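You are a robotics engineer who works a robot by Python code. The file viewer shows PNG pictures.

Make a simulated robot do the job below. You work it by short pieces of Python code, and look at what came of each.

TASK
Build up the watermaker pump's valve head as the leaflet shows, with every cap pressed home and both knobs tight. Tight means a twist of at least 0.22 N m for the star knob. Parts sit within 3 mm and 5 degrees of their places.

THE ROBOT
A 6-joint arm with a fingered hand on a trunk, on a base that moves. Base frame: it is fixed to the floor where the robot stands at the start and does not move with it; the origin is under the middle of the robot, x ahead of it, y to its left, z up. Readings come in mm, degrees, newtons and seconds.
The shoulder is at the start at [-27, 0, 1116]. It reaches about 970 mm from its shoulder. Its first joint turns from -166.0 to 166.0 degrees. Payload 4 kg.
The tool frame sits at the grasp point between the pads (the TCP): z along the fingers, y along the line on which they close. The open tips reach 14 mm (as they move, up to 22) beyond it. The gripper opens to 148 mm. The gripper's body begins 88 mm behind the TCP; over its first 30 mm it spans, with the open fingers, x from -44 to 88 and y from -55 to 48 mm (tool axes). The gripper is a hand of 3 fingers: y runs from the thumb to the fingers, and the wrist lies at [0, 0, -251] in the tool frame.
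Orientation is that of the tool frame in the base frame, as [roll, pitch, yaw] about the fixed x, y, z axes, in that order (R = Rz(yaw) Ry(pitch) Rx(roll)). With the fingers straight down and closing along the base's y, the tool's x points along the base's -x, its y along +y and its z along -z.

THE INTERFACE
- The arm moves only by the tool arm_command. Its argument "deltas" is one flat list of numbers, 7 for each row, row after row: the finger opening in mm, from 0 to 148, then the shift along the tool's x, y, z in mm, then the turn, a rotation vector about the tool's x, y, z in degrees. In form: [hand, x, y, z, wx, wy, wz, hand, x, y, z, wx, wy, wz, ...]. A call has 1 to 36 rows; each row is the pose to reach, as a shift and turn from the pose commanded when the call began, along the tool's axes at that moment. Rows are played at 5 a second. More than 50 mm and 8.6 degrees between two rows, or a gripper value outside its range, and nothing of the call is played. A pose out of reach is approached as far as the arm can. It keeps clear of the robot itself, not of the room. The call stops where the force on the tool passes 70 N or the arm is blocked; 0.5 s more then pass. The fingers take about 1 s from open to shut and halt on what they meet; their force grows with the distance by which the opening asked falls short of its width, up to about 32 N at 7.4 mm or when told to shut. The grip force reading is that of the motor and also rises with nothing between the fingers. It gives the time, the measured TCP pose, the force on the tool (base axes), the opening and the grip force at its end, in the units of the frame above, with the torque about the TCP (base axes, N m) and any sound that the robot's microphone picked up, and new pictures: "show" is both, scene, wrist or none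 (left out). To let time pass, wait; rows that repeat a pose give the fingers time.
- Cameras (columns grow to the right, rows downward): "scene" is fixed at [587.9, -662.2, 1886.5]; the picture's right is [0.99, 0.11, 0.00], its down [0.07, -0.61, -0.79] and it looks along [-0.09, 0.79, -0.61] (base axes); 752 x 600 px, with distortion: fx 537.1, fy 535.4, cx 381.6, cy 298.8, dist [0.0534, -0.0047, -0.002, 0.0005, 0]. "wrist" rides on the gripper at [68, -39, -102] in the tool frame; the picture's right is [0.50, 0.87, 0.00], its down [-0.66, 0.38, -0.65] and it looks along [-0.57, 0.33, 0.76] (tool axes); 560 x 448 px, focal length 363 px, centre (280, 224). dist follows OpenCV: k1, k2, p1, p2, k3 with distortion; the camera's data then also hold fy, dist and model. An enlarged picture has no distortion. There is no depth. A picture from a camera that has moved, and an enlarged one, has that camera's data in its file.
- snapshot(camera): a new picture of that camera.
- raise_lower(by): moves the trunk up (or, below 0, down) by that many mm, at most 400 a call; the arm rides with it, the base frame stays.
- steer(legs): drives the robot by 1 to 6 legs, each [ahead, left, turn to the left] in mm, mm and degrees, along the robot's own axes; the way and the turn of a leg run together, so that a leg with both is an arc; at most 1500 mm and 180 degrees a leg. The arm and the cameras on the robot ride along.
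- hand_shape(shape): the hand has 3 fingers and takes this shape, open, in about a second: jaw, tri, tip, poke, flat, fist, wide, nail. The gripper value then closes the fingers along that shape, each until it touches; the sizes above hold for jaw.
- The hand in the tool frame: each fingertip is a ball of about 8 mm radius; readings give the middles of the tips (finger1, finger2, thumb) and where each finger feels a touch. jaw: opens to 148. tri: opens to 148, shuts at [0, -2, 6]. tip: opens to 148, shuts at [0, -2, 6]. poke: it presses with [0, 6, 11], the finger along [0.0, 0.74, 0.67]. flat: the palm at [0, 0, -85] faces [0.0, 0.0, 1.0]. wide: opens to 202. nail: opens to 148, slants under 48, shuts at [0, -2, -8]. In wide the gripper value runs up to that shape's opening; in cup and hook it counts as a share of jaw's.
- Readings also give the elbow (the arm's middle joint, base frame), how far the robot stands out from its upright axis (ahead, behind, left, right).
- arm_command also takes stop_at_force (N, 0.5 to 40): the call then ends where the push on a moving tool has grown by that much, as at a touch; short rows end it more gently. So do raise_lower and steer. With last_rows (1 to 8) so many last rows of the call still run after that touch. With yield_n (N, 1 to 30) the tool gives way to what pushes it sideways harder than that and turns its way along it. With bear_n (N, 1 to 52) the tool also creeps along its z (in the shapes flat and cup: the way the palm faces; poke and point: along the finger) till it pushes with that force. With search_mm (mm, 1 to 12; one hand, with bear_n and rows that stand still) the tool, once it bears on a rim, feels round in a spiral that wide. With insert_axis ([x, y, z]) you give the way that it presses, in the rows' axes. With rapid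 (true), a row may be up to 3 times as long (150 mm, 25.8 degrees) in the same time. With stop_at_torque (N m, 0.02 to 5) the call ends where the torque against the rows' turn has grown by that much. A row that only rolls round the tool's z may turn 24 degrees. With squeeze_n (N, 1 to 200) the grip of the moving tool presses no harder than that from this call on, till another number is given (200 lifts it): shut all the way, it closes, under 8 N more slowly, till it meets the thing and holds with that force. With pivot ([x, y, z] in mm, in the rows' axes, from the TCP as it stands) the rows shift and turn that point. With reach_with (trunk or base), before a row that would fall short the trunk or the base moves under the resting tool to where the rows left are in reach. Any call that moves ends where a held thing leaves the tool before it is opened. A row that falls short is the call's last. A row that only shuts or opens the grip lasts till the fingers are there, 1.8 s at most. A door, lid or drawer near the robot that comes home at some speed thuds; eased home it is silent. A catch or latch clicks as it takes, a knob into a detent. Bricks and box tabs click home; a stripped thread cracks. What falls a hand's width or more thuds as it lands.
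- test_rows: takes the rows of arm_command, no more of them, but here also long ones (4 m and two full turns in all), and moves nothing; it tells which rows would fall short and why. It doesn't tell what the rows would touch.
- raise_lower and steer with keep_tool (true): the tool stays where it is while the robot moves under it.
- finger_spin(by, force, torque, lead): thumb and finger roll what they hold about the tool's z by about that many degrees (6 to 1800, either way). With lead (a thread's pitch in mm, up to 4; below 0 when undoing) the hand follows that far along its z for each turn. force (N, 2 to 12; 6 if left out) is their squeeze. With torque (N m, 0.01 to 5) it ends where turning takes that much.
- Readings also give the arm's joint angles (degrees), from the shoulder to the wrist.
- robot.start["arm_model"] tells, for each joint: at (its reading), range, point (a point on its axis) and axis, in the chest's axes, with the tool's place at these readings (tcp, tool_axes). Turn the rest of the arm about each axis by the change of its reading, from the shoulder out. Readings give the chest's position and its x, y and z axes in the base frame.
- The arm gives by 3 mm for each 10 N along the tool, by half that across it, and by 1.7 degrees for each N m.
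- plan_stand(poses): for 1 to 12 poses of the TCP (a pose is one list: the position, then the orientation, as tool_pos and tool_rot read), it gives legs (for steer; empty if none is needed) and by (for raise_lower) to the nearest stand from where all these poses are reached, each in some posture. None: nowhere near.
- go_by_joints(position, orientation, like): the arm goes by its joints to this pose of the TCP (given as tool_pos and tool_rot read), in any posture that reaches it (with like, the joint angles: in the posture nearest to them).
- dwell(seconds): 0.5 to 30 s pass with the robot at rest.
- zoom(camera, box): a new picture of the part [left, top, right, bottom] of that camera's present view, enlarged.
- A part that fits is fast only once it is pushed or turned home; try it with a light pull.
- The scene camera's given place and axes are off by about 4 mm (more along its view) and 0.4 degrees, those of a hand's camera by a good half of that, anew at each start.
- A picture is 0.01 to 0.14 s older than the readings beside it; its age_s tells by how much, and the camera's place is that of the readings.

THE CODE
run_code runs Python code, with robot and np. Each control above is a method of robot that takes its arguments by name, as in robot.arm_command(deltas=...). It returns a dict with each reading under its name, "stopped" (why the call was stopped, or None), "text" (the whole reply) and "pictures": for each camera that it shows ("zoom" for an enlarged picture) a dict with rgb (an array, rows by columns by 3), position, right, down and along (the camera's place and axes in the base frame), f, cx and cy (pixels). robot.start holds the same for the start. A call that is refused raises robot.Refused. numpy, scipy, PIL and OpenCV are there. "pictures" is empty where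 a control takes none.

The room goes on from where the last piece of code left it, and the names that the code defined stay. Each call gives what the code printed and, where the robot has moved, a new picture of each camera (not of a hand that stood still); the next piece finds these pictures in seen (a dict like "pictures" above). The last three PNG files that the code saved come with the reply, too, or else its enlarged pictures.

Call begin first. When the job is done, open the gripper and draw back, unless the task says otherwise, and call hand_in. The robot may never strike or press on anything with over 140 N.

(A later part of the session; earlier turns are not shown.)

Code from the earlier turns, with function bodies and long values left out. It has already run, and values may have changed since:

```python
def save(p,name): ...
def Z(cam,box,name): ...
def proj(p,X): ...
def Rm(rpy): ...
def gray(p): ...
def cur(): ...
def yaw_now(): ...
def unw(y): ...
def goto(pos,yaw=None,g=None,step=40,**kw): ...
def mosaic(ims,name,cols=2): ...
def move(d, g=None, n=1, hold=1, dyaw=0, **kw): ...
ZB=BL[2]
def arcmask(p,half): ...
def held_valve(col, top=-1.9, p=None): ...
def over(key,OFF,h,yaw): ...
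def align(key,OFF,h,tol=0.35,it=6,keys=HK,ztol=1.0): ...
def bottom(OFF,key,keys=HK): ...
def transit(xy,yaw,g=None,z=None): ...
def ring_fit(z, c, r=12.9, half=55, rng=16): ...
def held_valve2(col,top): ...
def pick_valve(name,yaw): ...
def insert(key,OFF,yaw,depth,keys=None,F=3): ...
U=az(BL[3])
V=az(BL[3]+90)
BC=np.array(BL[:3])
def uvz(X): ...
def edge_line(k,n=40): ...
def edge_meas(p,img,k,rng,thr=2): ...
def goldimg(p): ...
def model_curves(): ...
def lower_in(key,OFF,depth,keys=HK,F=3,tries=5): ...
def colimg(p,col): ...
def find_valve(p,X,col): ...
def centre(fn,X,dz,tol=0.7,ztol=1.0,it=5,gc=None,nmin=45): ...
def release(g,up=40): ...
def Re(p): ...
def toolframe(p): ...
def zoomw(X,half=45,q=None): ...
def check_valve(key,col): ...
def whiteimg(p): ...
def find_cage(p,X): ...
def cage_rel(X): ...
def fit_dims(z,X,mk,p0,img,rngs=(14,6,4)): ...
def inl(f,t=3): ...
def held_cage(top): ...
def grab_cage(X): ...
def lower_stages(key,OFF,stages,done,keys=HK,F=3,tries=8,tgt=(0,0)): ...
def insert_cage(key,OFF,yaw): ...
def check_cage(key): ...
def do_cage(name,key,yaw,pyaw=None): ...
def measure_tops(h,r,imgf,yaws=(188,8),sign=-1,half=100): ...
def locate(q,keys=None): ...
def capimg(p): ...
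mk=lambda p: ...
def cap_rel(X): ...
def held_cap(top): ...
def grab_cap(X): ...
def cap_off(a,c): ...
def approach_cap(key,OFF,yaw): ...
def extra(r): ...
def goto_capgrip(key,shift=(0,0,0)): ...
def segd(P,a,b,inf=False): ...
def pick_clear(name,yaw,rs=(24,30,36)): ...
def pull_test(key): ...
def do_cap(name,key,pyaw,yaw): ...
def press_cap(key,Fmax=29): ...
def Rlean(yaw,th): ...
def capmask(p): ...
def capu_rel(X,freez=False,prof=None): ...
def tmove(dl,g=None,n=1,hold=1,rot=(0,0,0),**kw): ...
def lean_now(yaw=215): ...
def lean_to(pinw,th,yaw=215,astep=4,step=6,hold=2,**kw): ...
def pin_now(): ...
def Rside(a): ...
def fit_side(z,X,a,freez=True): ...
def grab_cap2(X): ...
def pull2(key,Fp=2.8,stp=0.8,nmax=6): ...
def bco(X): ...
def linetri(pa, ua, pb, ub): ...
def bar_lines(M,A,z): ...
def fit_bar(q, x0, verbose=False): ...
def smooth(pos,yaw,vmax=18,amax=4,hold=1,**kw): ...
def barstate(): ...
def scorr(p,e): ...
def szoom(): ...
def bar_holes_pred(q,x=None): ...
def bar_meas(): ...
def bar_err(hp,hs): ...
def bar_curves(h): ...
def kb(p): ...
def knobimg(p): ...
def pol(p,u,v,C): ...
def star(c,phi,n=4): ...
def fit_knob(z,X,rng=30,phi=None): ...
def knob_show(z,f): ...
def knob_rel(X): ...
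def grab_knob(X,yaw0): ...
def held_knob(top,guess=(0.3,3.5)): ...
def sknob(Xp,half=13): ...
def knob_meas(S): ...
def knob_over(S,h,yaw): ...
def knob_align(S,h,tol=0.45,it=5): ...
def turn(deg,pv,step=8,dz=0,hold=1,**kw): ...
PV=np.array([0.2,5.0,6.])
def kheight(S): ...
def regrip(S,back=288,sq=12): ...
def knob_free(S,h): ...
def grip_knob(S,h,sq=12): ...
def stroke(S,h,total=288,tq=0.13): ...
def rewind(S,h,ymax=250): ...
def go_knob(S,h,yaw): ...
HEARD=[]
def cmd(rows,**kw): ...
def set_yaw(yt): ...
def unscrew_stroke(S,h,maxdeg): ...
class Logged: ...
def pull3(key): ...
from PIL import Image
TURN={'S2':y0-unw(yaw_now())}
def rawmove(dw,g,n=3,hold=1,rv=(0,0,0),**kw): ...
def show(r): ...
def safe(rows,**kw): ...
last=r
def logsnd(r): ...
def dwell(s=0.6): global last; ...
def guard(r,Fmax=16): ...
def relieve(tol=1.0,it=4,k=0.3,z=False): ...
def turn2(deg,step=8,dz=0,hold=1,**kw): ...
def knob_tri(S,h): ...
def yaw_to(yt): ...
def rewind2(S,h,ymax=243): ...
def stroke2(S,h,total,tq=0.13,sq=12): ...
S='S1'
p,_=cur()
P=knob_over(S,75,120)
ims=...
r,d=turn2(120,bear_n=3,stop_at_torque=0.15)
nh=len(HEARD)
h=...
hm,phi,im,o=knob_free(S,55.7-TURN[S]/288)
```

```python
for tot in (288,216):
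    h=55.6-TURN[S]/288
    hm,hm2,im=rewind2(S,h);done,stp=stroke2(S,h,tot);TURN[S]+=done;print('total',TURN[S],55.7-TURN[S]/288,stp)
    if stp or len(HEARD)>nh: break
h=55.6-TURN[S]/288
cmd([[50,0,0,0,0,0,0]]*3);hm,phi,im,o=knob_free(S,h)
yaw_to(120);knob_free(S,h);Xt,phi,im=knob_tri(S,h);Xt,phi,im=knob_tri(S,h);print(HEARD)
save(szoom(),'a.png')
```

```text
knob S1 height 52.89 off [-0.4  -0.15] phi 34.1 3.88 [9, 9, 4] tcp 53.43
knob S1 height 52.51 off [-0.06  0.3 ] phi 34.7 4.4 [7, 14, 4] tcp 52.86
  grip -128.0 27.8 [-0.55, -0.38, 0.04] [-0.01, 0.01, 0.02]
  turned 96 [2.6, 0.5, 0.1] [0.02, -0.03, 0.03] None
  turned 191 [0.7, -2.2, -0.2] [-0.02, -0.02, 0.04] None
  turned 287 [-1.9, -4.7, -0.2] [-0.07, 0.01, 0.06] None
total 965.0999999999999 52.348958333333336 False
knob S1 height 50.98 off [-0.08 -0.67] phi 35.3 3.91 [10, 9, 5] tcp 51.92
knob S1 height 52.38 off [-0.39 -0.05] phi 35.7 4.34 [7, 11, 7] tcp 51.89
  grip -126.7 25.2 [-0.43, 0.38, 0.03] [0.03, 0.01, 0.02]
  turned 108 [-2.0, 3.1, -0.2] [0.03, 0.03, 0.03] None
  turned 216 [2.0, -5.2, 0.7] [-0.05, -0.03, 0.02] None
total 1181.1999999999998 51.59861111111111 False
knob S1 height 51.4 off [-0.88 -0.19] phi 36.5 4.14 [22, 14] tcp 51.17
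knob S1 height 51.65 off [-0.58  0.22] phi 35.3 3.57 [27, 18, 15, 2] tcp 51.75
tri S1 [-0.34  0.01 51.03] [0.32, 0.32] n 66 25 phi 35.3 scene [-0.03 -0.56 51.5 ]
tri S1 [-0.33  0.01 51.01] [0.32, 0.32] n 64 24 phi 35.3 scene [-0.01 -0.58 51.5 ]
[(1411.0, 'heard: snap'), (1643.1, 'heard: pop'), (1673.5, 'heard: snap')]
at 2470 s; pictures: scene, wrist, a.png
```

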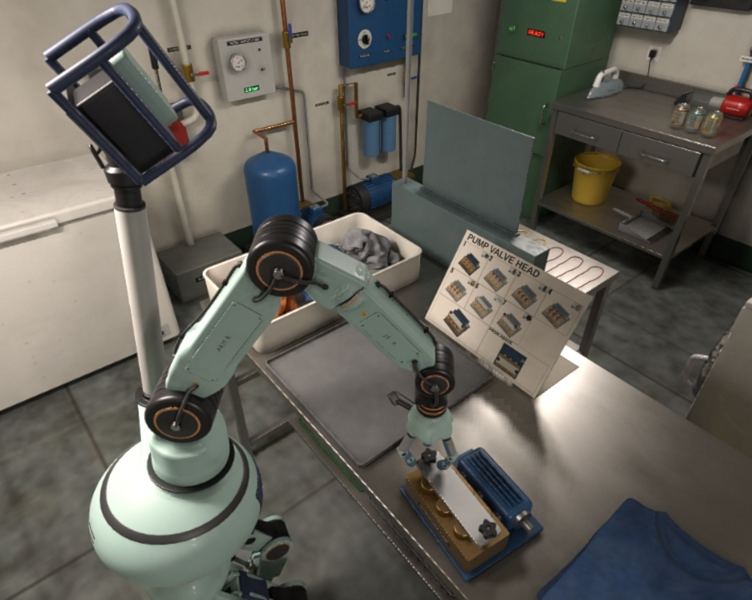

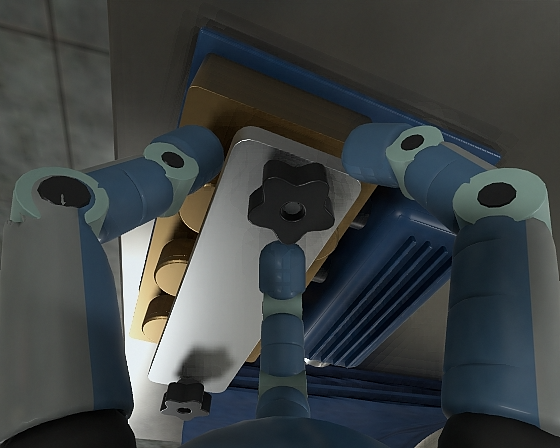

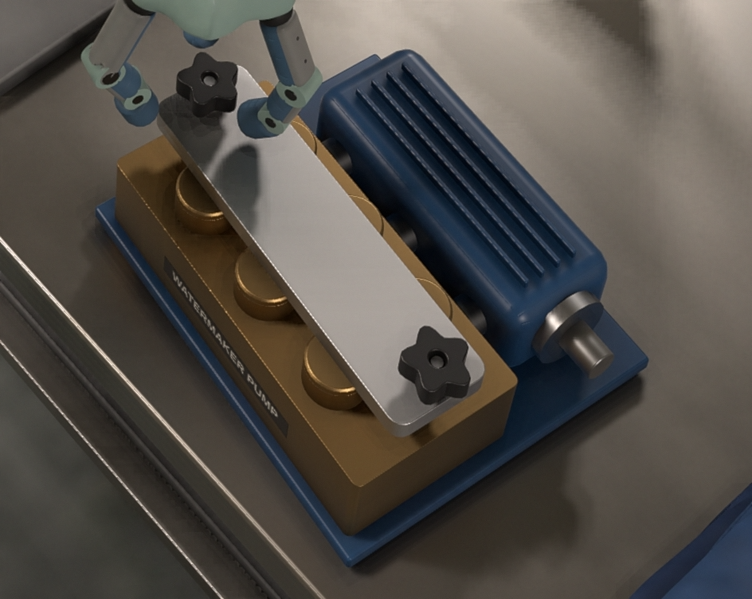

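```python
from scipy.ndimage import map_coordinates, gaussian_filter1d
SS=np.arange(-16,6,0.05)
def barprof(zs,u0,u1):
    g=gray(zs).astype(float);out=[]
    for u in np.linspace(u0,u1,40):
        Pp=np.array([BC[0],BC[1],ZB+30.3])+u*U-28.7*V+SS[:,None]*np.array([0,0,1.])
        uv=proj(zs,Pp);out.append(map_coordinates(g,[uv[:,1],uv[:,0]],order=1))
    return gaussian_filter1d(np.log(np.mean(out,0)+5),6,order=1)
def bar_rise(ref,u0,u1,zs=None):
    p=barprof(zs or szoom(),u0,u1);m=(SS>-3.5)&(SS<3)
    sh=np.arange(-30,50);c=[np.corrcoef(ref[m],np.roll(p,-k)[m])[0,1] for k in sh]
    k=int(np.argmax(c));return round(sh[k]*0.05,2),round(c[k],2)
zs=szoom();REF2=barprof(zs,76,94);REFM=barprof(zs,20,36)
print(bar_rise(REF2,76,94),bar_rise(REFM,20,36))
h=51.3
rewind2(S,h);grip_knob(S,h);guard(last)
print(bar_rise(REF2,76,94),bar_rise(REFM,20,36))
for dg in (100,70,40,30,30):
    r,d=turn2(dg,dz=dg/288,stop_at_torque=0.12);TURN[S]+=d
    F=relieve(1.8,it=2);zs=szoom();b=bar_rise(REF2,76,94,zs)
    print(round(TURN[S]),r['stopped'],F,last['moment'],b,bar_rise(REFM,20,36,zs),round(unw(yaw_now())))
    if r['stopped'] or b[0]>0.3 or len(HEARD)>nh: break
save(zs,'a.png')
```

```text
(np.float64(0.0), np.float64(1.0)) (np.float64(0.0), np.float64(1.0))
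knob S1 height 51.61 off [-0.61  0.28] phi 35.5 3.61 [26, 19, 15, 2] tcp 51.62
knob S1 height 51.64 off [-0.4  -0.06] phi 36.3 4.39 [7, 13, 7] tcp 50.85
  grip -126.6 23.7 [-0.12, -1.18, 0.07] [0.0, 0.0, 0.04]
(np.float64(0.0), np.float64(1.0)) (np.float64(0.0), np.float64(1.0))
1281 None [ 1.67 -0.58 -0.17] [0.01, 0.03, -0.02] (np.float64(0.0), np.float64(1.0)) (np.float64(0.0), np.float64(1.0)) 134
1351 None [0.41 0.47 0.24] [0.04, -0.01, 0.01] (np.float64(0.0), np.float64(1.0)) (np.float64(0.0), np.float64(1.0)) 64
1391 None [ 0.16 -0.53 -0.03] [-0.04, -0.04, 0.07] (np.float64(0.0), np.float64(1.0)) (np.float64(0.0), np.float64(1.0)) 24
1421 None [-0.19 -0.48 -0.52] [-0.04, 0.02, 0.06] (np.float64(0.2), np.float64(1.0)) (np.float64(0.15), np.float64(1.0)) -6
1451 None [-0.03 -0.62  0.12] [-0.02, -0.04, 0.08] (np.float64(0.4), np.float64(1.0)) (np.float64(0.25), np.float64(1.0)) -36
at 2493 s; pictures: scene, wrist, a.png
```

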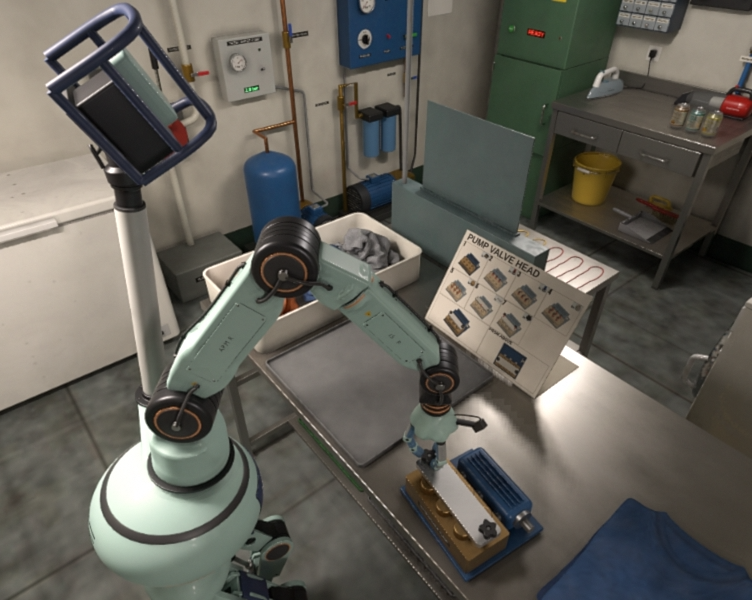

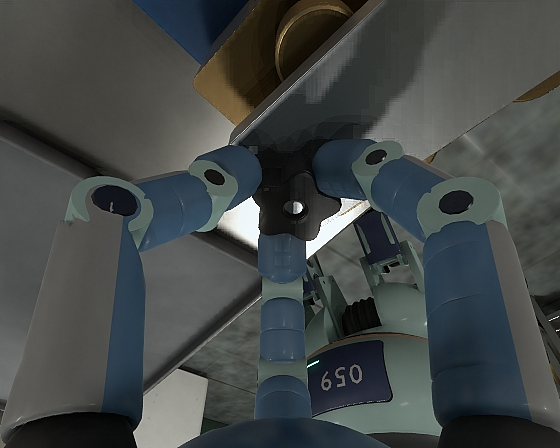

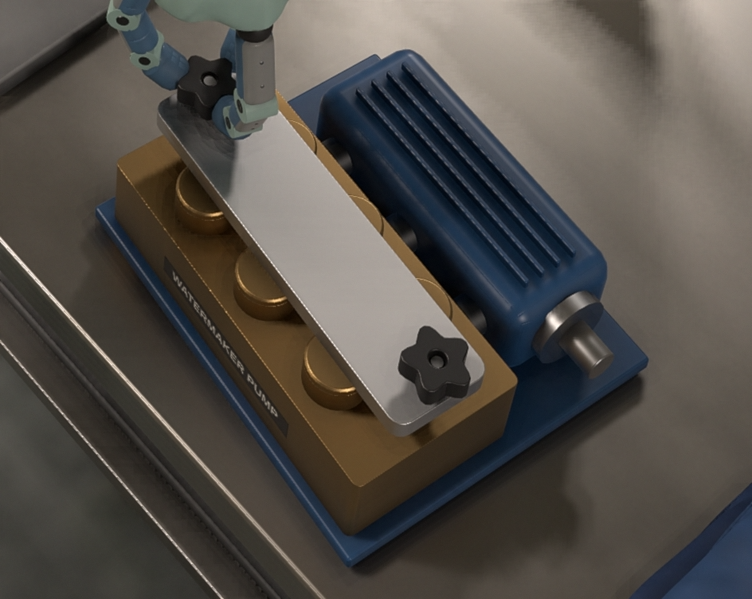

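```python
cmd([[50,0,0,0,0,0,0]]*3);r=move([0,0,35],n=4,hold=1,stop_at_force=4);assert not r['stopped']
S='S2';h=51.3;TURN['S2']=1181.
yw=36.4-90+72*4
go_knob(S,h,yw);guard(last)
hm,phi,im,o=knob_free(S,h);grip_knob(S,h,14);guard(last)
for dg in (110,60,30,25,25,20):
    r,d=turn2(dg,dz=dg/288,stop_at_torque=0.12);TURN[S]+=d
    F=relieve(1.8,it=2);zs=szoom()
    print(round(TURN[S]),r['stopped'],F,last['moment'],bar_rise(REF2,76,94,zs),bar_rise(REFM,20,36,zs),round(unw(yaw_now())))
    if r['stopped'] or last['moment'][2]>0.13 or len(HEARD)>nh: break
save(zs,'a.png')
```

```text
knob S2 height 51.56 off [0.55 0.14] phi 36.7 4.49 [11, 25, 20] tcp 52.69
  grip -125.7 24.5 [-0.4, 0.98, 0.07] [0.02, 0.01, 0.05]
1291 None [-0.32 -0.7  -0.41] [0.03, 0.01, 0.01] (np.float64(-0.05), np.float64(0.65)) (np.float64(0.25), np.float64(1.0)) 124
1351 None [ 0.39 -0.02  0.01] [-0.04, 0.01, 0.05] (np.float64(0.4), np.float64(0.99)) (np.float64(0.25), np.float64(1.0)) 64
1381 None [ 0.79 -2.33 -0.38] [-0.03, 0.01, -0.01] (np.float64(0.5), np.float64(0.97)) (np.float64(0.25), np.float64(1.0)) 35
1406 None [-0.87  0.84  0.44] [0.0, 0.06, 0.03] (np.float64(0.3), np.float64(0.99)) (np.float64(0.3), np.float64(1.0)) 10
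1431 None [-1.55  0.85 -0.21] [0.01, 0.02, 0.01] (np.float64(0.45), np.float64(0.99)) (np.float64(0.3), np.float64(1.0)) -15
1452 None [-0.81 -0.25  0.13] [0.0, 0.0, -0.01] (np.float64(0.45), np.float64(0.99)) (np.float64(0.3), np.float64(1.0)) -36
at 2529 s; pictures: scene, wrist, a.png
```

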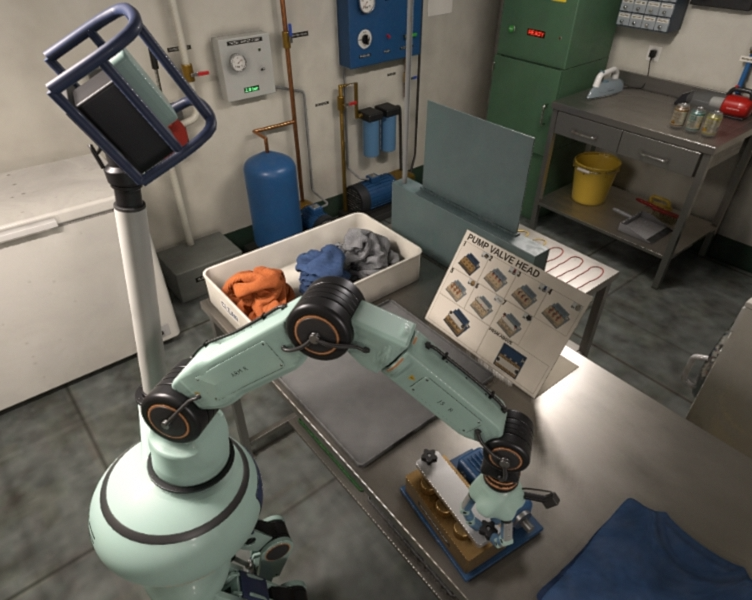

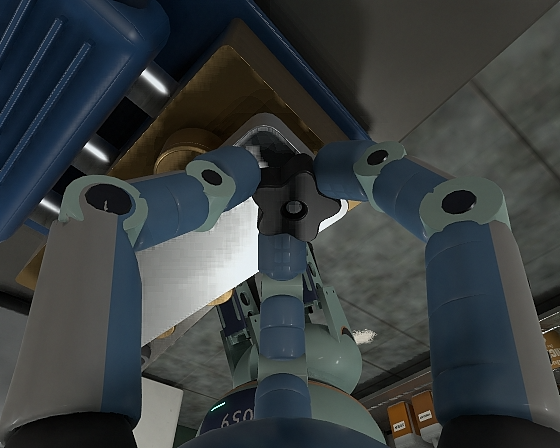

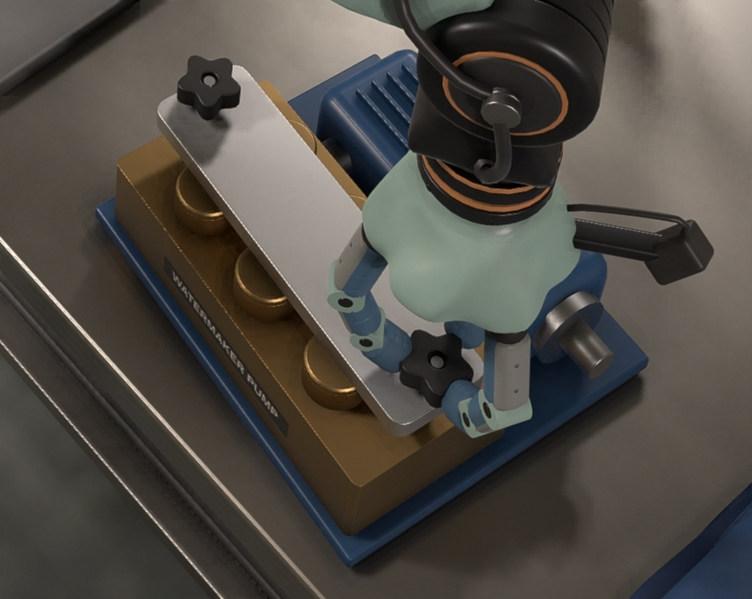

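```python
def tq_mean(n=3):
    M=[];Fs=[]
    for i in range(n):
        r=dwell(0.5);guard(r);R=Rm(r['tool_rot']);F=np.array(r['mean force']);a=R@np.array(PV)/1000
        M.append(r['moment'][2]-np.cross(a,F)[2]);Fs.append(F)
    return round(float(np.mean(M)),3),np.mean(Fs,0)
h=50.4
rewind2(S,h);grip_knob(S,h,16);guard(last)
for dg in (25,25,25,25,25,25):
    r,d=turn2(dg,step=4,dz=dg/288,stop_at_torque=0.12);TURN[S]+=d
    F=relieve(2.0,it=2);T,F=tq_mean(2);zs=szoom();bm=bar_rise(REFM,20,36,zs)
    print(round(TURN[S]),r['stopped'],F,T,bar_rise(REF2,76,94,zs),bm,round(unw(yaw_now())))
    if r['stopped'] or T>0.1 or bm[0]<0.03 or len(HEARD)>nh: break
save(zs,'a.png')
```

```text
knob S2 height 50.68 off [ 0.26 -0.02] phi 53.0 4.0 [14, 17, 17] tcp 49.68
knob S2 height 50.76 off [-0.48 -0.03] phi 53.3 3.62 [10, 1, 7] tcp 48.96
  grip 178.8 23.7 [0.27, -0.08, -0.04] [0.02, -0.04, -0.02]
1476 None [1.88 0.86 0.39] 0.022 (np.float64(0.65), np.float64(0.98)) (np.float64(0.3), np.float64(1.0)) 154
1501 None [-0.69 -0.03 -2.45] 0.038 (np.float64(2.45), np.float64(-0.04)) (np.float64(0.35), np.float64(1.0)) 129
1527 None [-0.54  2.42  0.17] 0.018 (np.float64(0.5), np.float64(0.99)) (np.float64(0.35), np.float64(1.0)) 104
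1551 None [-1.55  1.33  0.13] 0.04 (np.float64(0.4), np.float64(0.99)) (np.float64(0.25), np.float64(1.0)) 79
1576 None [1.35 1.08 0.06] 0.027 (np.float64(0.25), np.float64(0.99)) (np.float64(0.15), np.float64(1.0)) 54
!! heard: pop
1601 None [ 0.69  0.21 -0.13] 0.022 (np.float64(0.35), np.float64(0.97)) (np.float64(-0.15), np.float64(1.0)) 29
at 2565 s; pictures: scene, wrist, a.png
```

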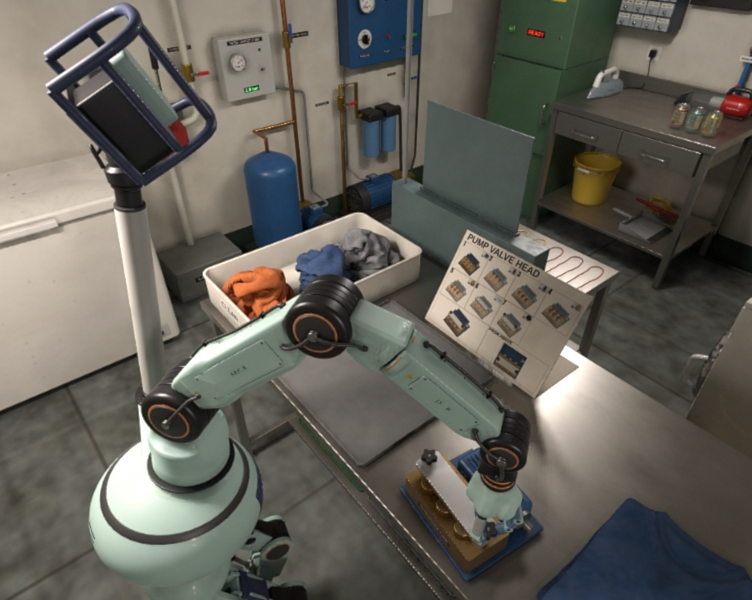

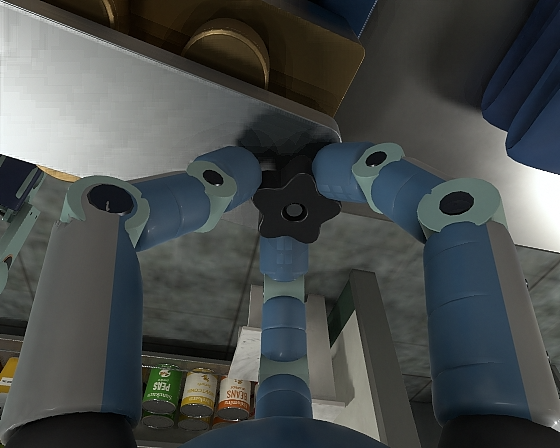

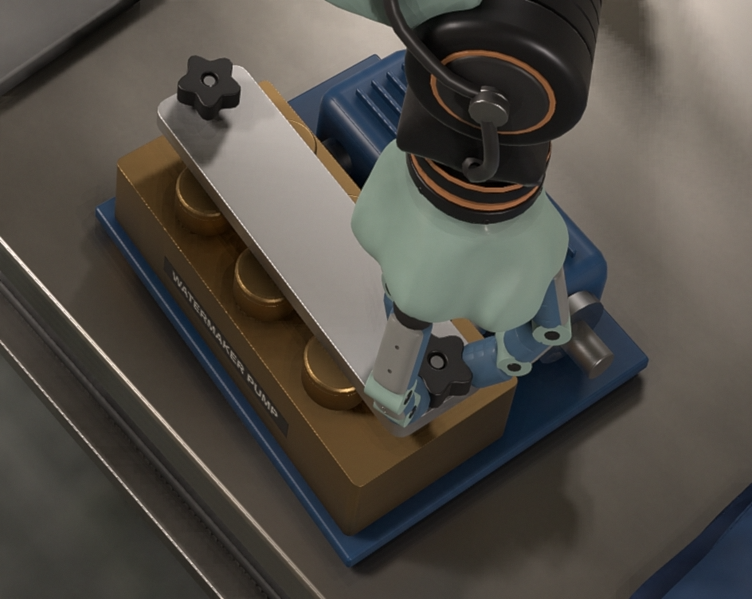

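```python
cmd([[50,0,0,0,0,0,0]]*3);r=move([0,0,40],n=4,hold=1,stop_at_force=4);assert not r['stopped']
goto([600,130,1050],120,g=50)
zs=szoom();print(bar_rise(REF2,76,94,zs),bar_rise(REFM,20,36,zs));REF1=barprof(zs,-92,-76);REFN=barprof(zs,-38,-20)
save(zs,'a.png')
z=Z('scene',[405,440,505,520],'b.png')
z=Z('scene',[430,485,530,565],'c.png')
print(HEARD)
```

```text
!! heard: snap
(np.float64(0.0), np.float64(1.0)) (np.float64(-0.1), np.float64(1.0))
[(1411.0, 'heard: snap'), (1643.1, 'heard: pop'), (1673.5, 'heard: snap'), (2562.9, 'heard: pop'), (2566.5, 'heard: snap')]
at 2571 s; pictures: scene, wrist, a.png, b.png, c.png
```

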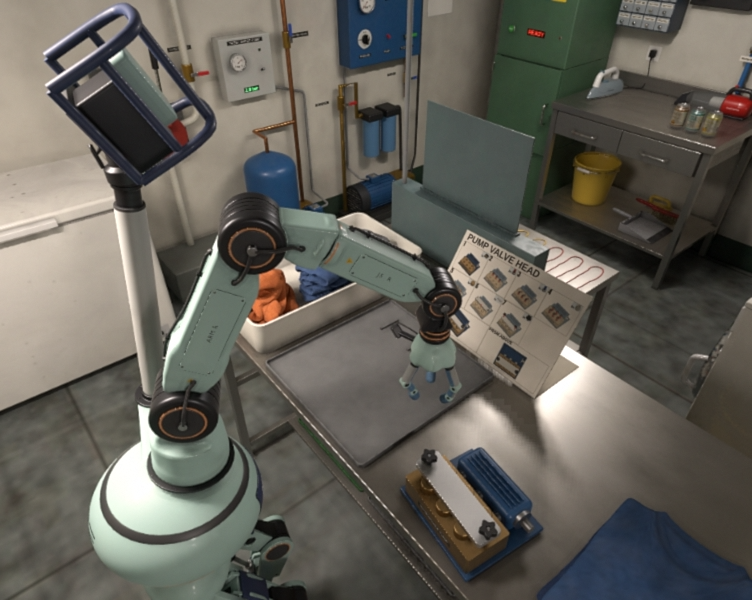

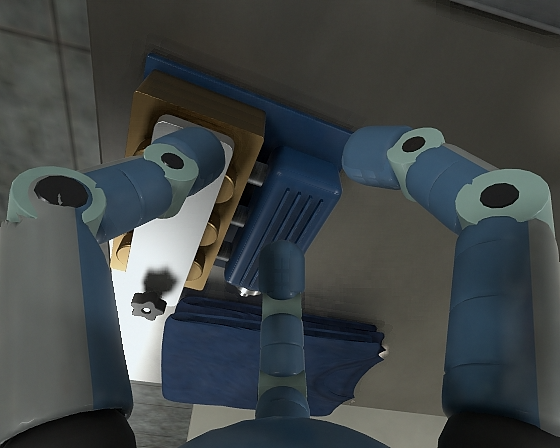

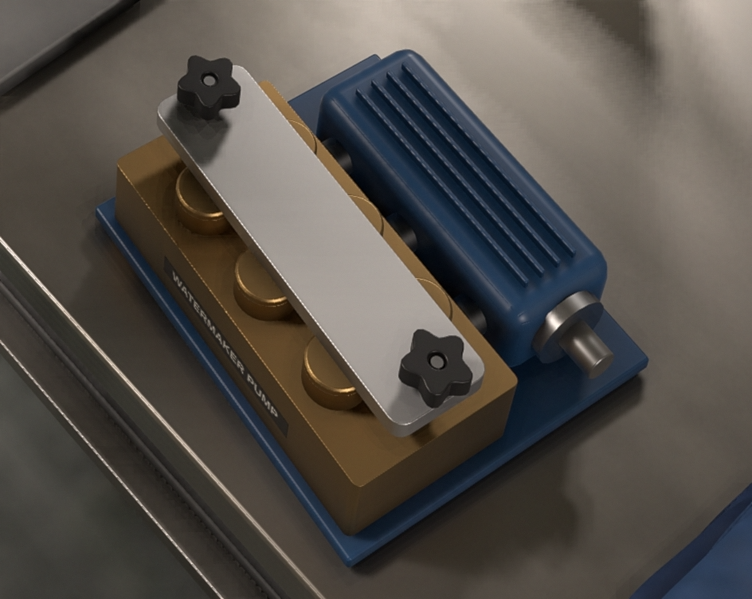

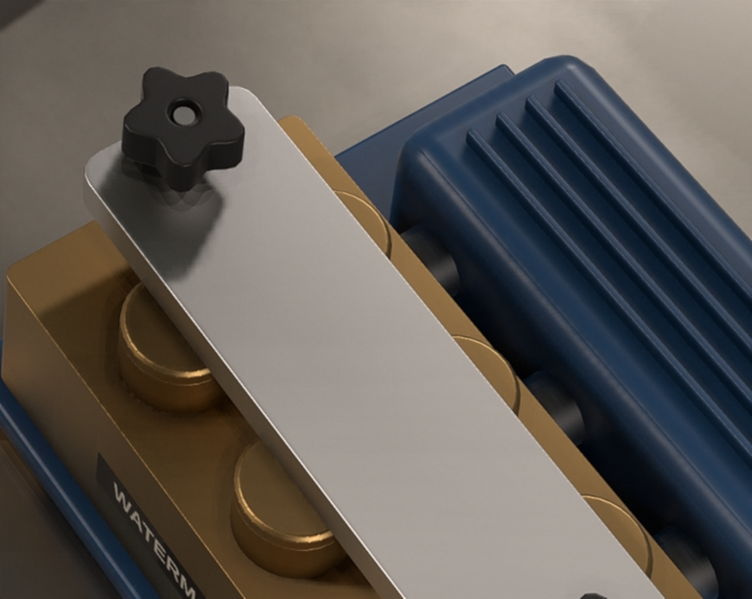

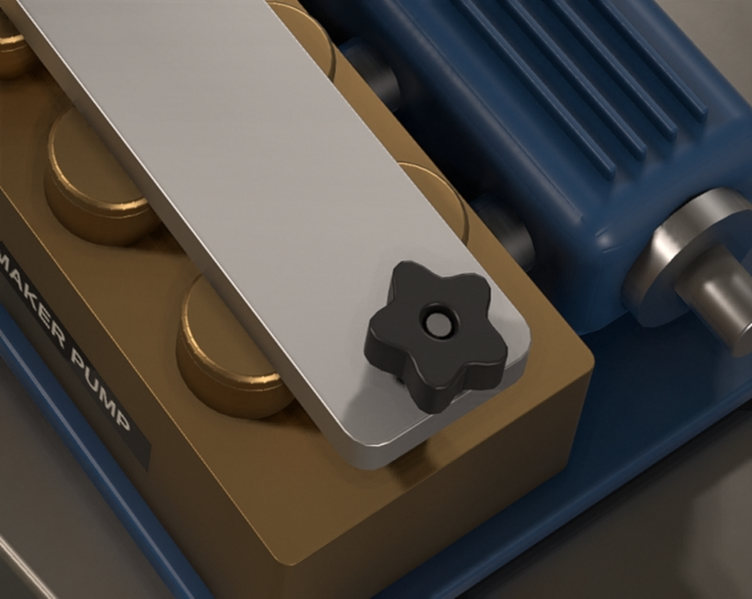

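```python
PHI={'S1':36.3-(1451-1181)%72,'S2':53.2-(1601-1452)%72}
def visit(S,h=50.2,sq=16,ymax=235):
    yw=PHI[S]-90+72*np.floor((ymax-(PHI[S]-90))/72)
    go_knob(S,h,yw);guard(last)
    hm,phi,im,o=knob_free(S,h);PHI[S]=phi
    e=(phi-90-unw(yaw_now())+36)%72-36
    if abs(e)>4: turn2(-e,hold=2)
    grip_knob(S,h,sq);guard(last)
def steps(S,dgs,Tstop=0.3,tq=0.15):
    n0=len(HEARD)
    for dg in dgs:
        r,d=turn2(dg,step=3,dz=0,stop_at_torque=tq);TURN[S]+=d;PHI[S]-=d;T0=r['moment'][2]
        T,F=tq_mean(2)
        if np.hypot(F[0],F[1])>3: relieve(2.0,it=2)
        zs=szoom()
        print(S,round(TURN[S]),'STOP' if r['stopped'] else '',F.round(1),'T',T0,T,[bar_rise(R_,a,b,zs) for R_,a,b in ((REF1,-92,-76),(REFN,-38,-20),(REFM,20,36),(REF2,76,94))],round(unw(yaw_now())),last['opening'])
        if r['stopped'] or T>Tstop or len(HEARD)>n0: break
    return T
def leave():
    cmd([[50,0,0,0,0,0,0]]*3);r=move([0,0,35],n=4,hold=1,stop_at_force=4);assert not r['stopped']
_br=bar_rise
def bar_rise(*a):
    s,c=_br(*a);return float(s) if c>0.95 else None
visit('S1');steps('S1',[25]*5,Tstop=0.1);print(HEARD[3:])
```

```text
knob S1 height 51.05 off [-0.3  -0.11] phi 54.3 3.6 [22, 11] tcp 53.02
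  grip -180.0 27.7 [0.12, 0.62, 0.25] [0.05, -0.02, 0.06]
S1 1476  [ 1.  -3.  -0.7] T 0.06 0.055 [0.0, -0.1, -0.1, 0.05] 155 27.8
S1 1501  [-1.7  0.1 -3.4] T 0.05 0.049 [-0.4, -0.15, -0.15, 0.0] 130 27.5
S1 1526  [-0.4 -3.5 -3.1] T 0.12 0.106 [-0.35, -0.25, -0.25, 0.0] 105 27.4
[(2562.9, 'heard: pop'), (2566.5, 'heard: snap')]
at 2595 s; pictures: scene, wrist, 3631_zoom.png, 3635_zoom.png, 3643_zoom.png
```

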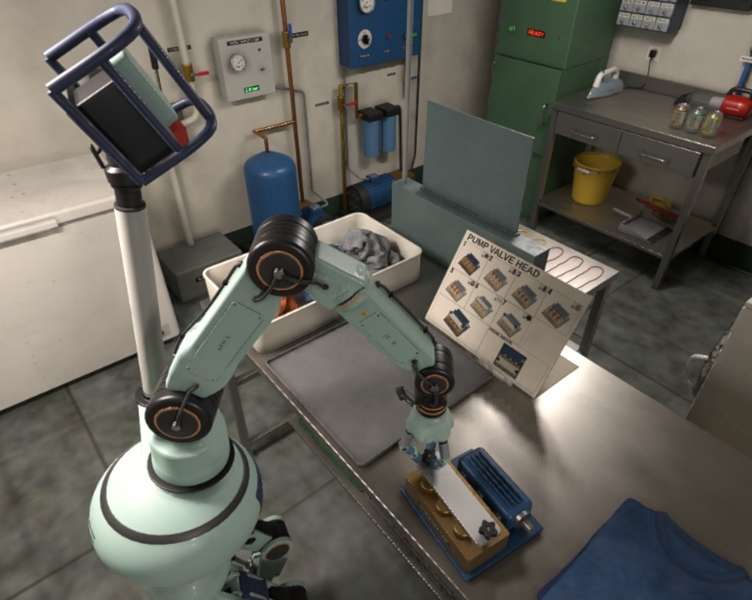

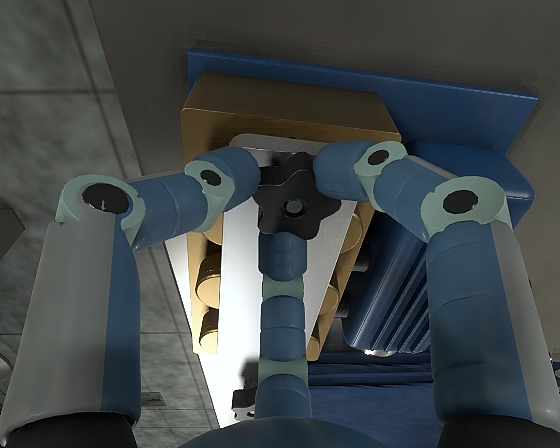

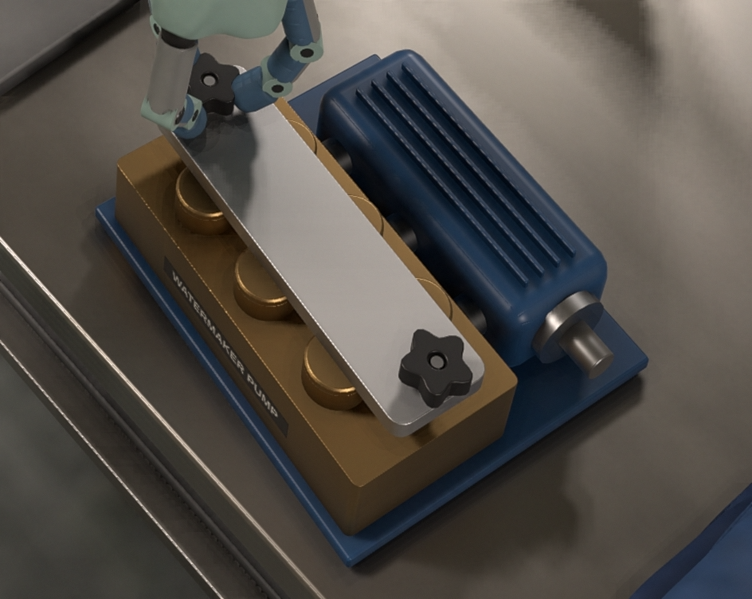

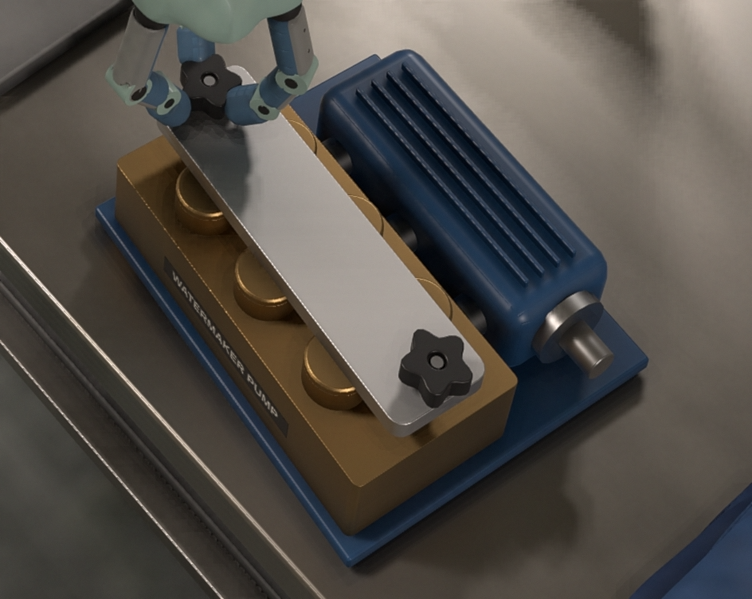

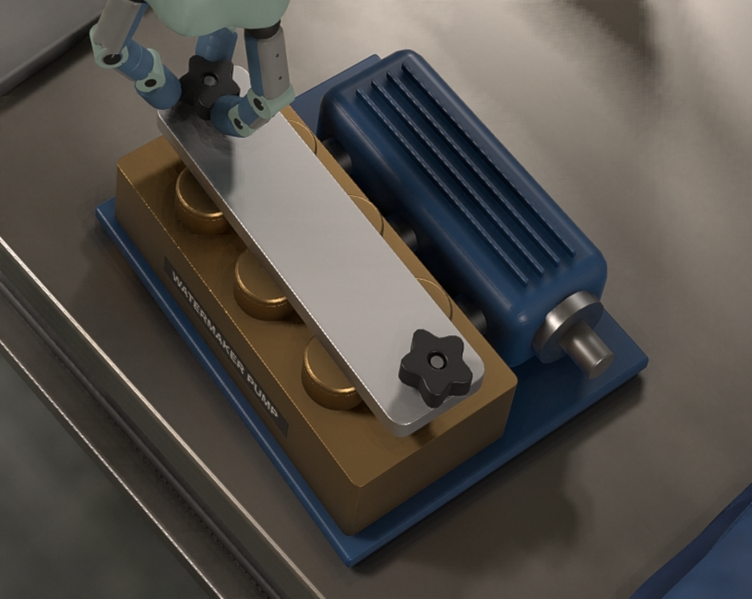

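```python
leave();visit('S2');steps('S2',[12]*5,Tstop=0.11);print(HEARD[3:]);save(szoom(),'a.png')
```

```text
knob S2 height 45.29 off [ 1.18 -0.25] phi 47.9 3.15 [10, 9] tcp 47.54
  grip 174.0 26.1 [-1.42, 0.16, -0.09] [0.02, 0.03, -0.01]
S2 1613  [-1.9  2.7 -0. ] T 0.04 0.052 [-0.25, -0.2, -0.3, -0.05] 162 26.0
S2 1625  [-0.3 -0.2 -0.1] T 0.07 0.029 [-0.25, -0.2, -0.3, 0.15] 150 25.9
S2 1637  [-0.9  0.1  0.1] T 0.11 0.071 [-0.25, -0.3, -0.3, None] 138 26.5
S2 1649  [-0.8  0.3 -0. ] T 0.1 0.091 [-0.2, -0.3, -0.3, None] 126 26.3
S2 1661  [-1.8  1.2 -0.8] T 0.11 0.125 [-0.2, -0.3, -0.35, -0.15] 114 26.3
[(2562.9, 'heard: pop'), (2566.5, 'heard: snap')]
at 2624 s; pictures: scene, wrist, a.png
```

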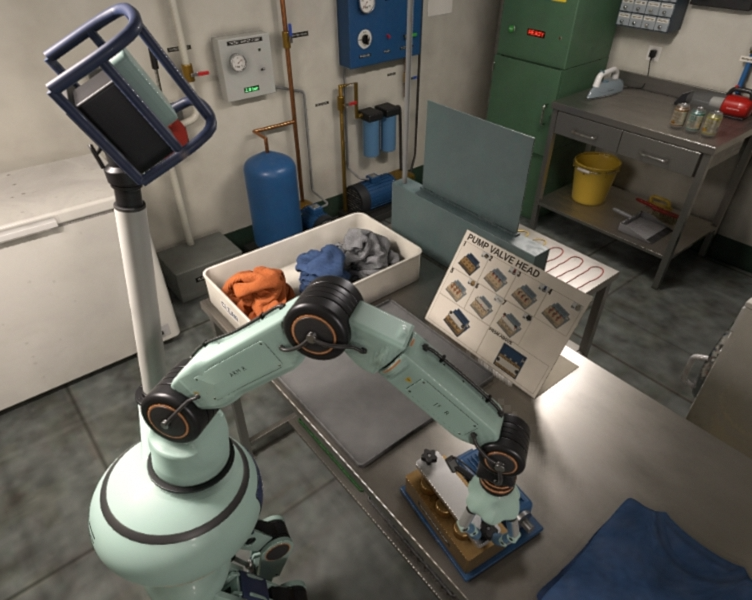

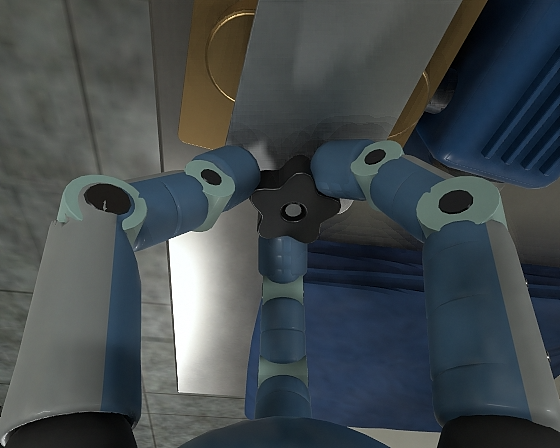

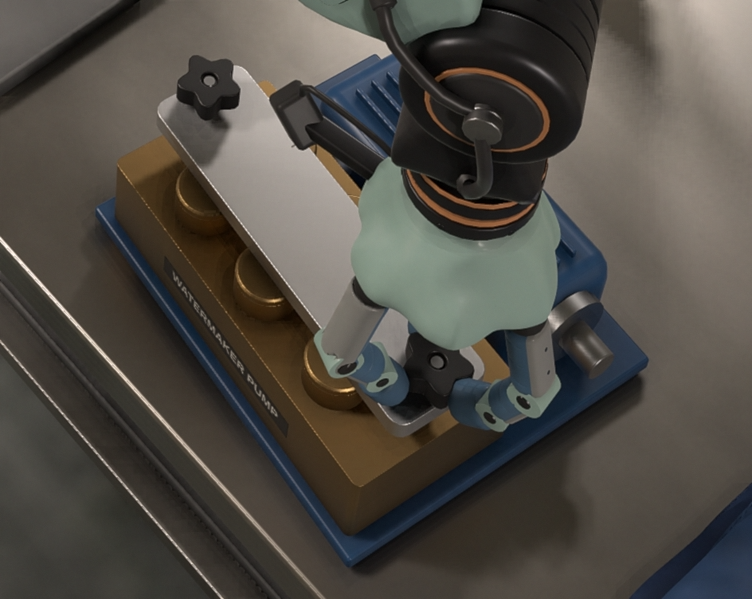

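```python
nh=len(HEARD)
steps('S2',[10]*3,Tstop=0.155)
if len(HEARD)==nh:
    leave();visit('S1',sq=20);steps('S1',[12]*6,Tstop=0.2)
print(HEARD[3:]);save(szoom(),'a.png')
```

```text
S2 1671  [0.1 0.5 0.2] T 0.16 0.168 [-0.2, -0.3, -0.25, -0.2] 104 26.2
knob S1 height 50.01 off [-0.54 -0.09] phi 50.5 3.47 [21, 1, 12] tcp 50.33
  grip 177.5 28.4 [0.03, 0.46, 0.2] [0.0, 0.0, 0.09]
STOPPED: stopped in row 5: the torque grew by the amount asked; the commanded pose is now the measured one
S1 1537 STOP [-0.   0.7 -0.1] T 0.17 0.214 [-0.25, -0.3, -0.3, -0.15] 166 27.9
[(2562.9, 'heard: pop'), (2566.5, 'heard: snap')]
at 2643 s; pictures: scene, wrist, a.png
```

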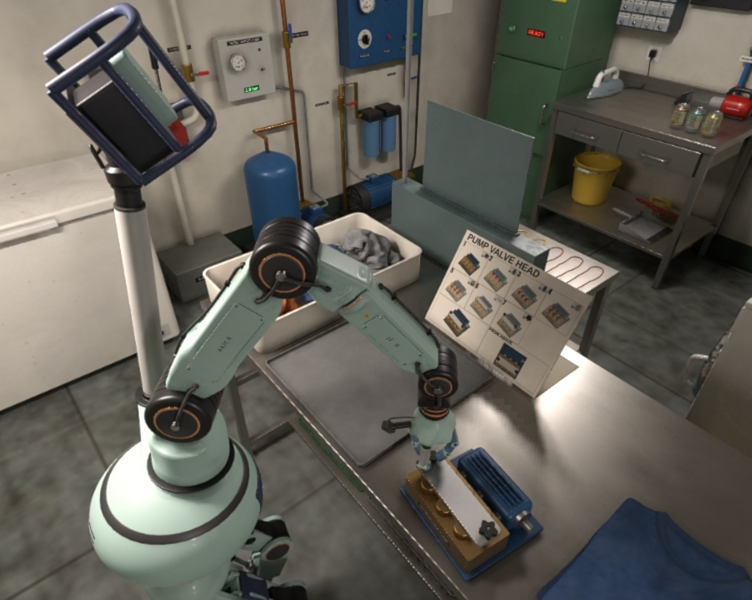

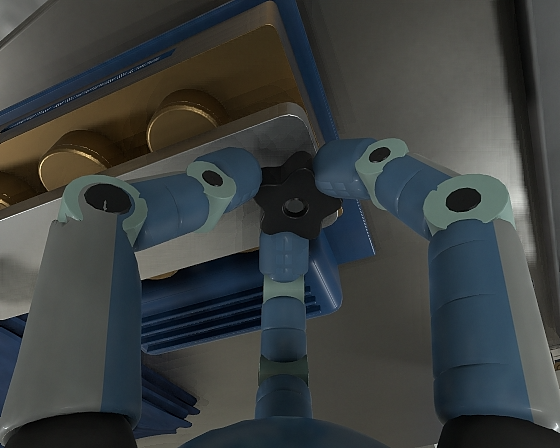

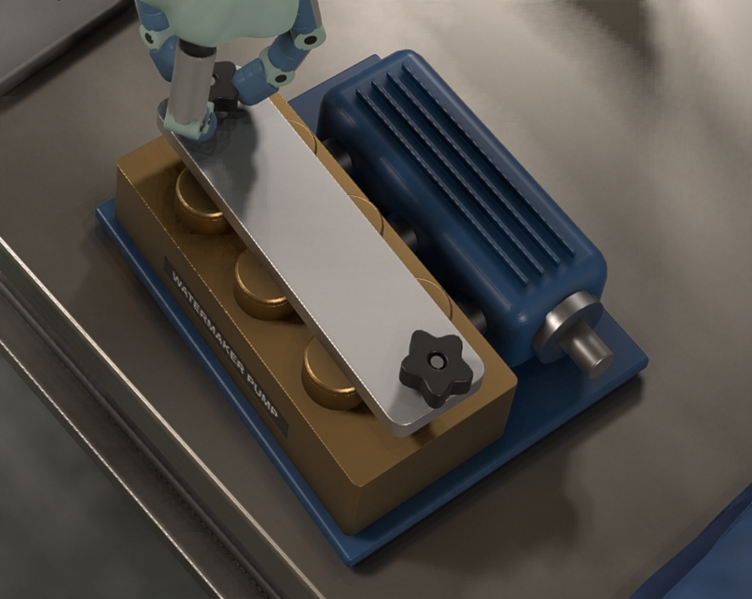

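```python
steps('S1',[7]*5,Tstop=0.26,tq=0.2)
if len(HEARD)==nh:
    leave();visit('S2',sq=22);steps('S2',[10]*8,Tstop=0.29,tq=0.3)
print(HEARD[3:]);save(szoom(),'a.png')
```

```text
S1 1544  [-1.3  2.5 -0. ] T 0.25 0.215 [-0.2, -0.3, -0.3, -0.15] 160 28.2
S1 1551  [-0.8 -0.4 -2.6] T 0.22 0.267 [-0.3, -0.3, -0.3, -0.15] 152 28.4
knob S2 height 46.27 off [ 0.96 -0.17] phi 51.0 3.38 [9, 8] tcp 49.86
  grip 176.7 25.0 [-2.07, -0.49, -0.03] [0.01, 0.05, 0.03]
S2 1681  [ 1.5  0.7 -4.9] T 0.18 0.187 [-0.2, -0.3, -0.35, -0.2] 167 24.4
!! heard: pop
S2 1691  [-2.2 -2.2 -3.7] T 0.22 0.194 [-0.2, -0.1, -0.35, -0.1] 157 24.7
[(2562.9, 'heard: pop'), (2566.5, 'heard: snap'), (2667.9, 'heard: pop')]
at 2670 s; pictures: scene, wrist, a.png
```

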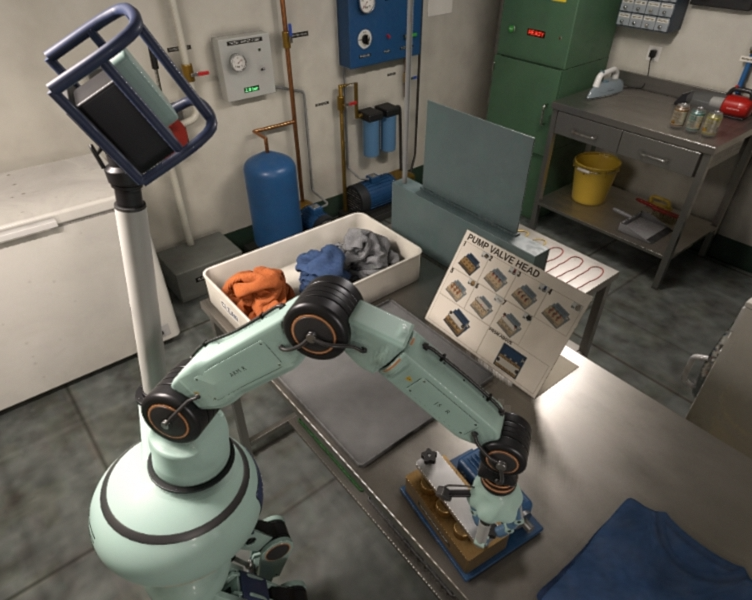

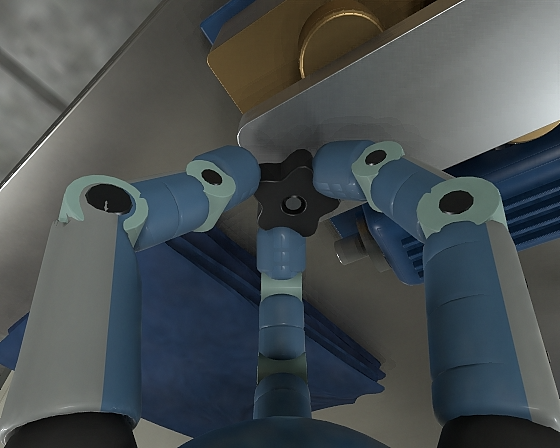

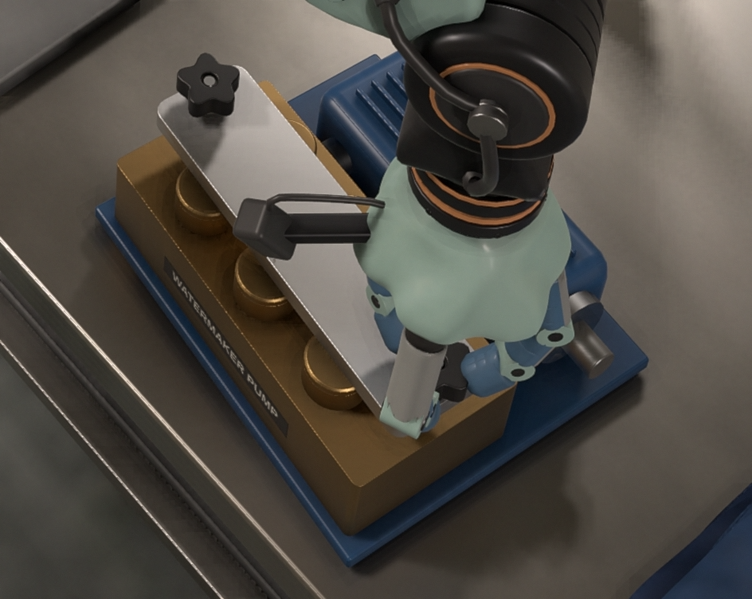

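```python
for i in range(8):
    r=dwell(1.0);print(r['time_s'],r['mean force'],r['moment'])
    if 'snap' in HEARD[-1][1]: break
print(HEARD[3:])
```

```text
2670.8 [0.2, -0.28, -5.24] [0.02, 0.01, 0.15]
2671.8 [-0.06, 0.01, -5.4] [-0.03, 0.0, 0.14]
2672.8 [0.12, -0.26, -5.1] [0.02, 0.0, 0.13]
2673.8 [0.24, 0.12, -5.46] [0.01, -0.01, 0.11]
2674.8 [0.24, -0.18, -5.68] [-0.02, 0.03, 0.05]
2675.8 [0.76, -0.37, -5.16] [0.0, 0.02, 0.01]
2676.8 [0.07, -0.31, -5.47] [-0.01, 0.03, 0.09]
2677.8 [0.33, -0.58, -5.05] [0.0, 0.04, 0.03]
[(2562.9, 'heard: pop'), (2566.5, 'heard: snap'), (2667.9, 'heard: pop')]
at 2678 s; pictures: scene, wrist
```

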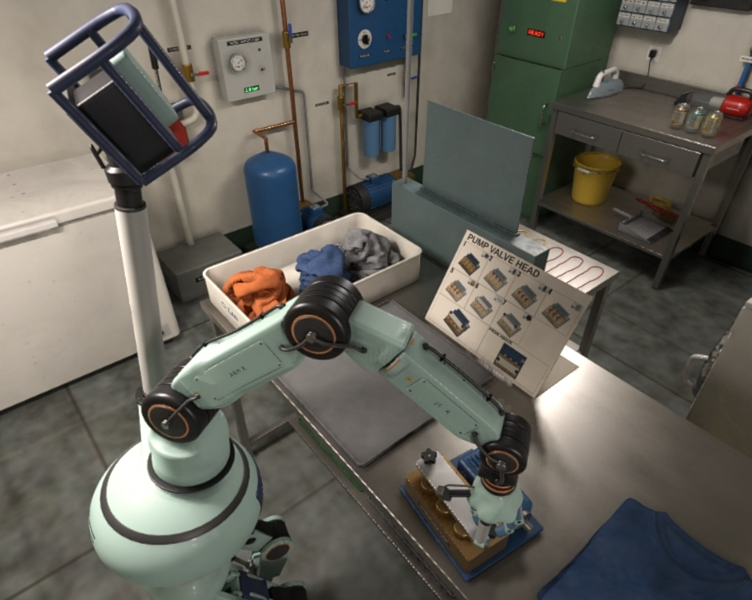

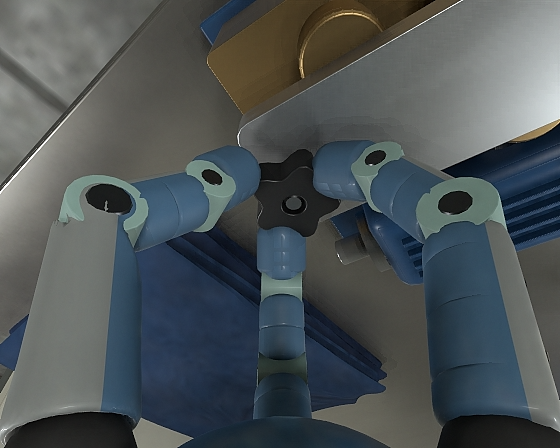

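```python
r=cmd([[50,0,0,0,0,0,0]]*3);print(r['time_s'],extra(r))
r=dwell(1.0)
r=move([0,0,40],n=4,hold=1,stop_at_force=4);assert not r['stopped']
goto([600,130,1050],120,g=50)
zs=szoom();print([bar_rise(R_,a,b,zs) for R_,a,b in ((REF1,-92,-76),(REFN,-38,-20),(REFM,20,36),(REF2,76,94))])
save(zs,'a.png')
z=Z('scene',[405,440,505,520],'b.png')
z=Z('scene',[430,485,530,565],'c.png')
print(HEARD[3:])
```

```text
!! heard: snap
2680.4 ['heard: snap']
[-0.3, -0.3, -0.35, -0.2]
[(2562.9, 'heard: pop'), (2566.5, 'heard: snap'), (2667.9, 'heard: pop'), (2680.4, 'heard: snap')]
at 2685 s; pictures: scene, wrist, a.png, b.png, c.png
```

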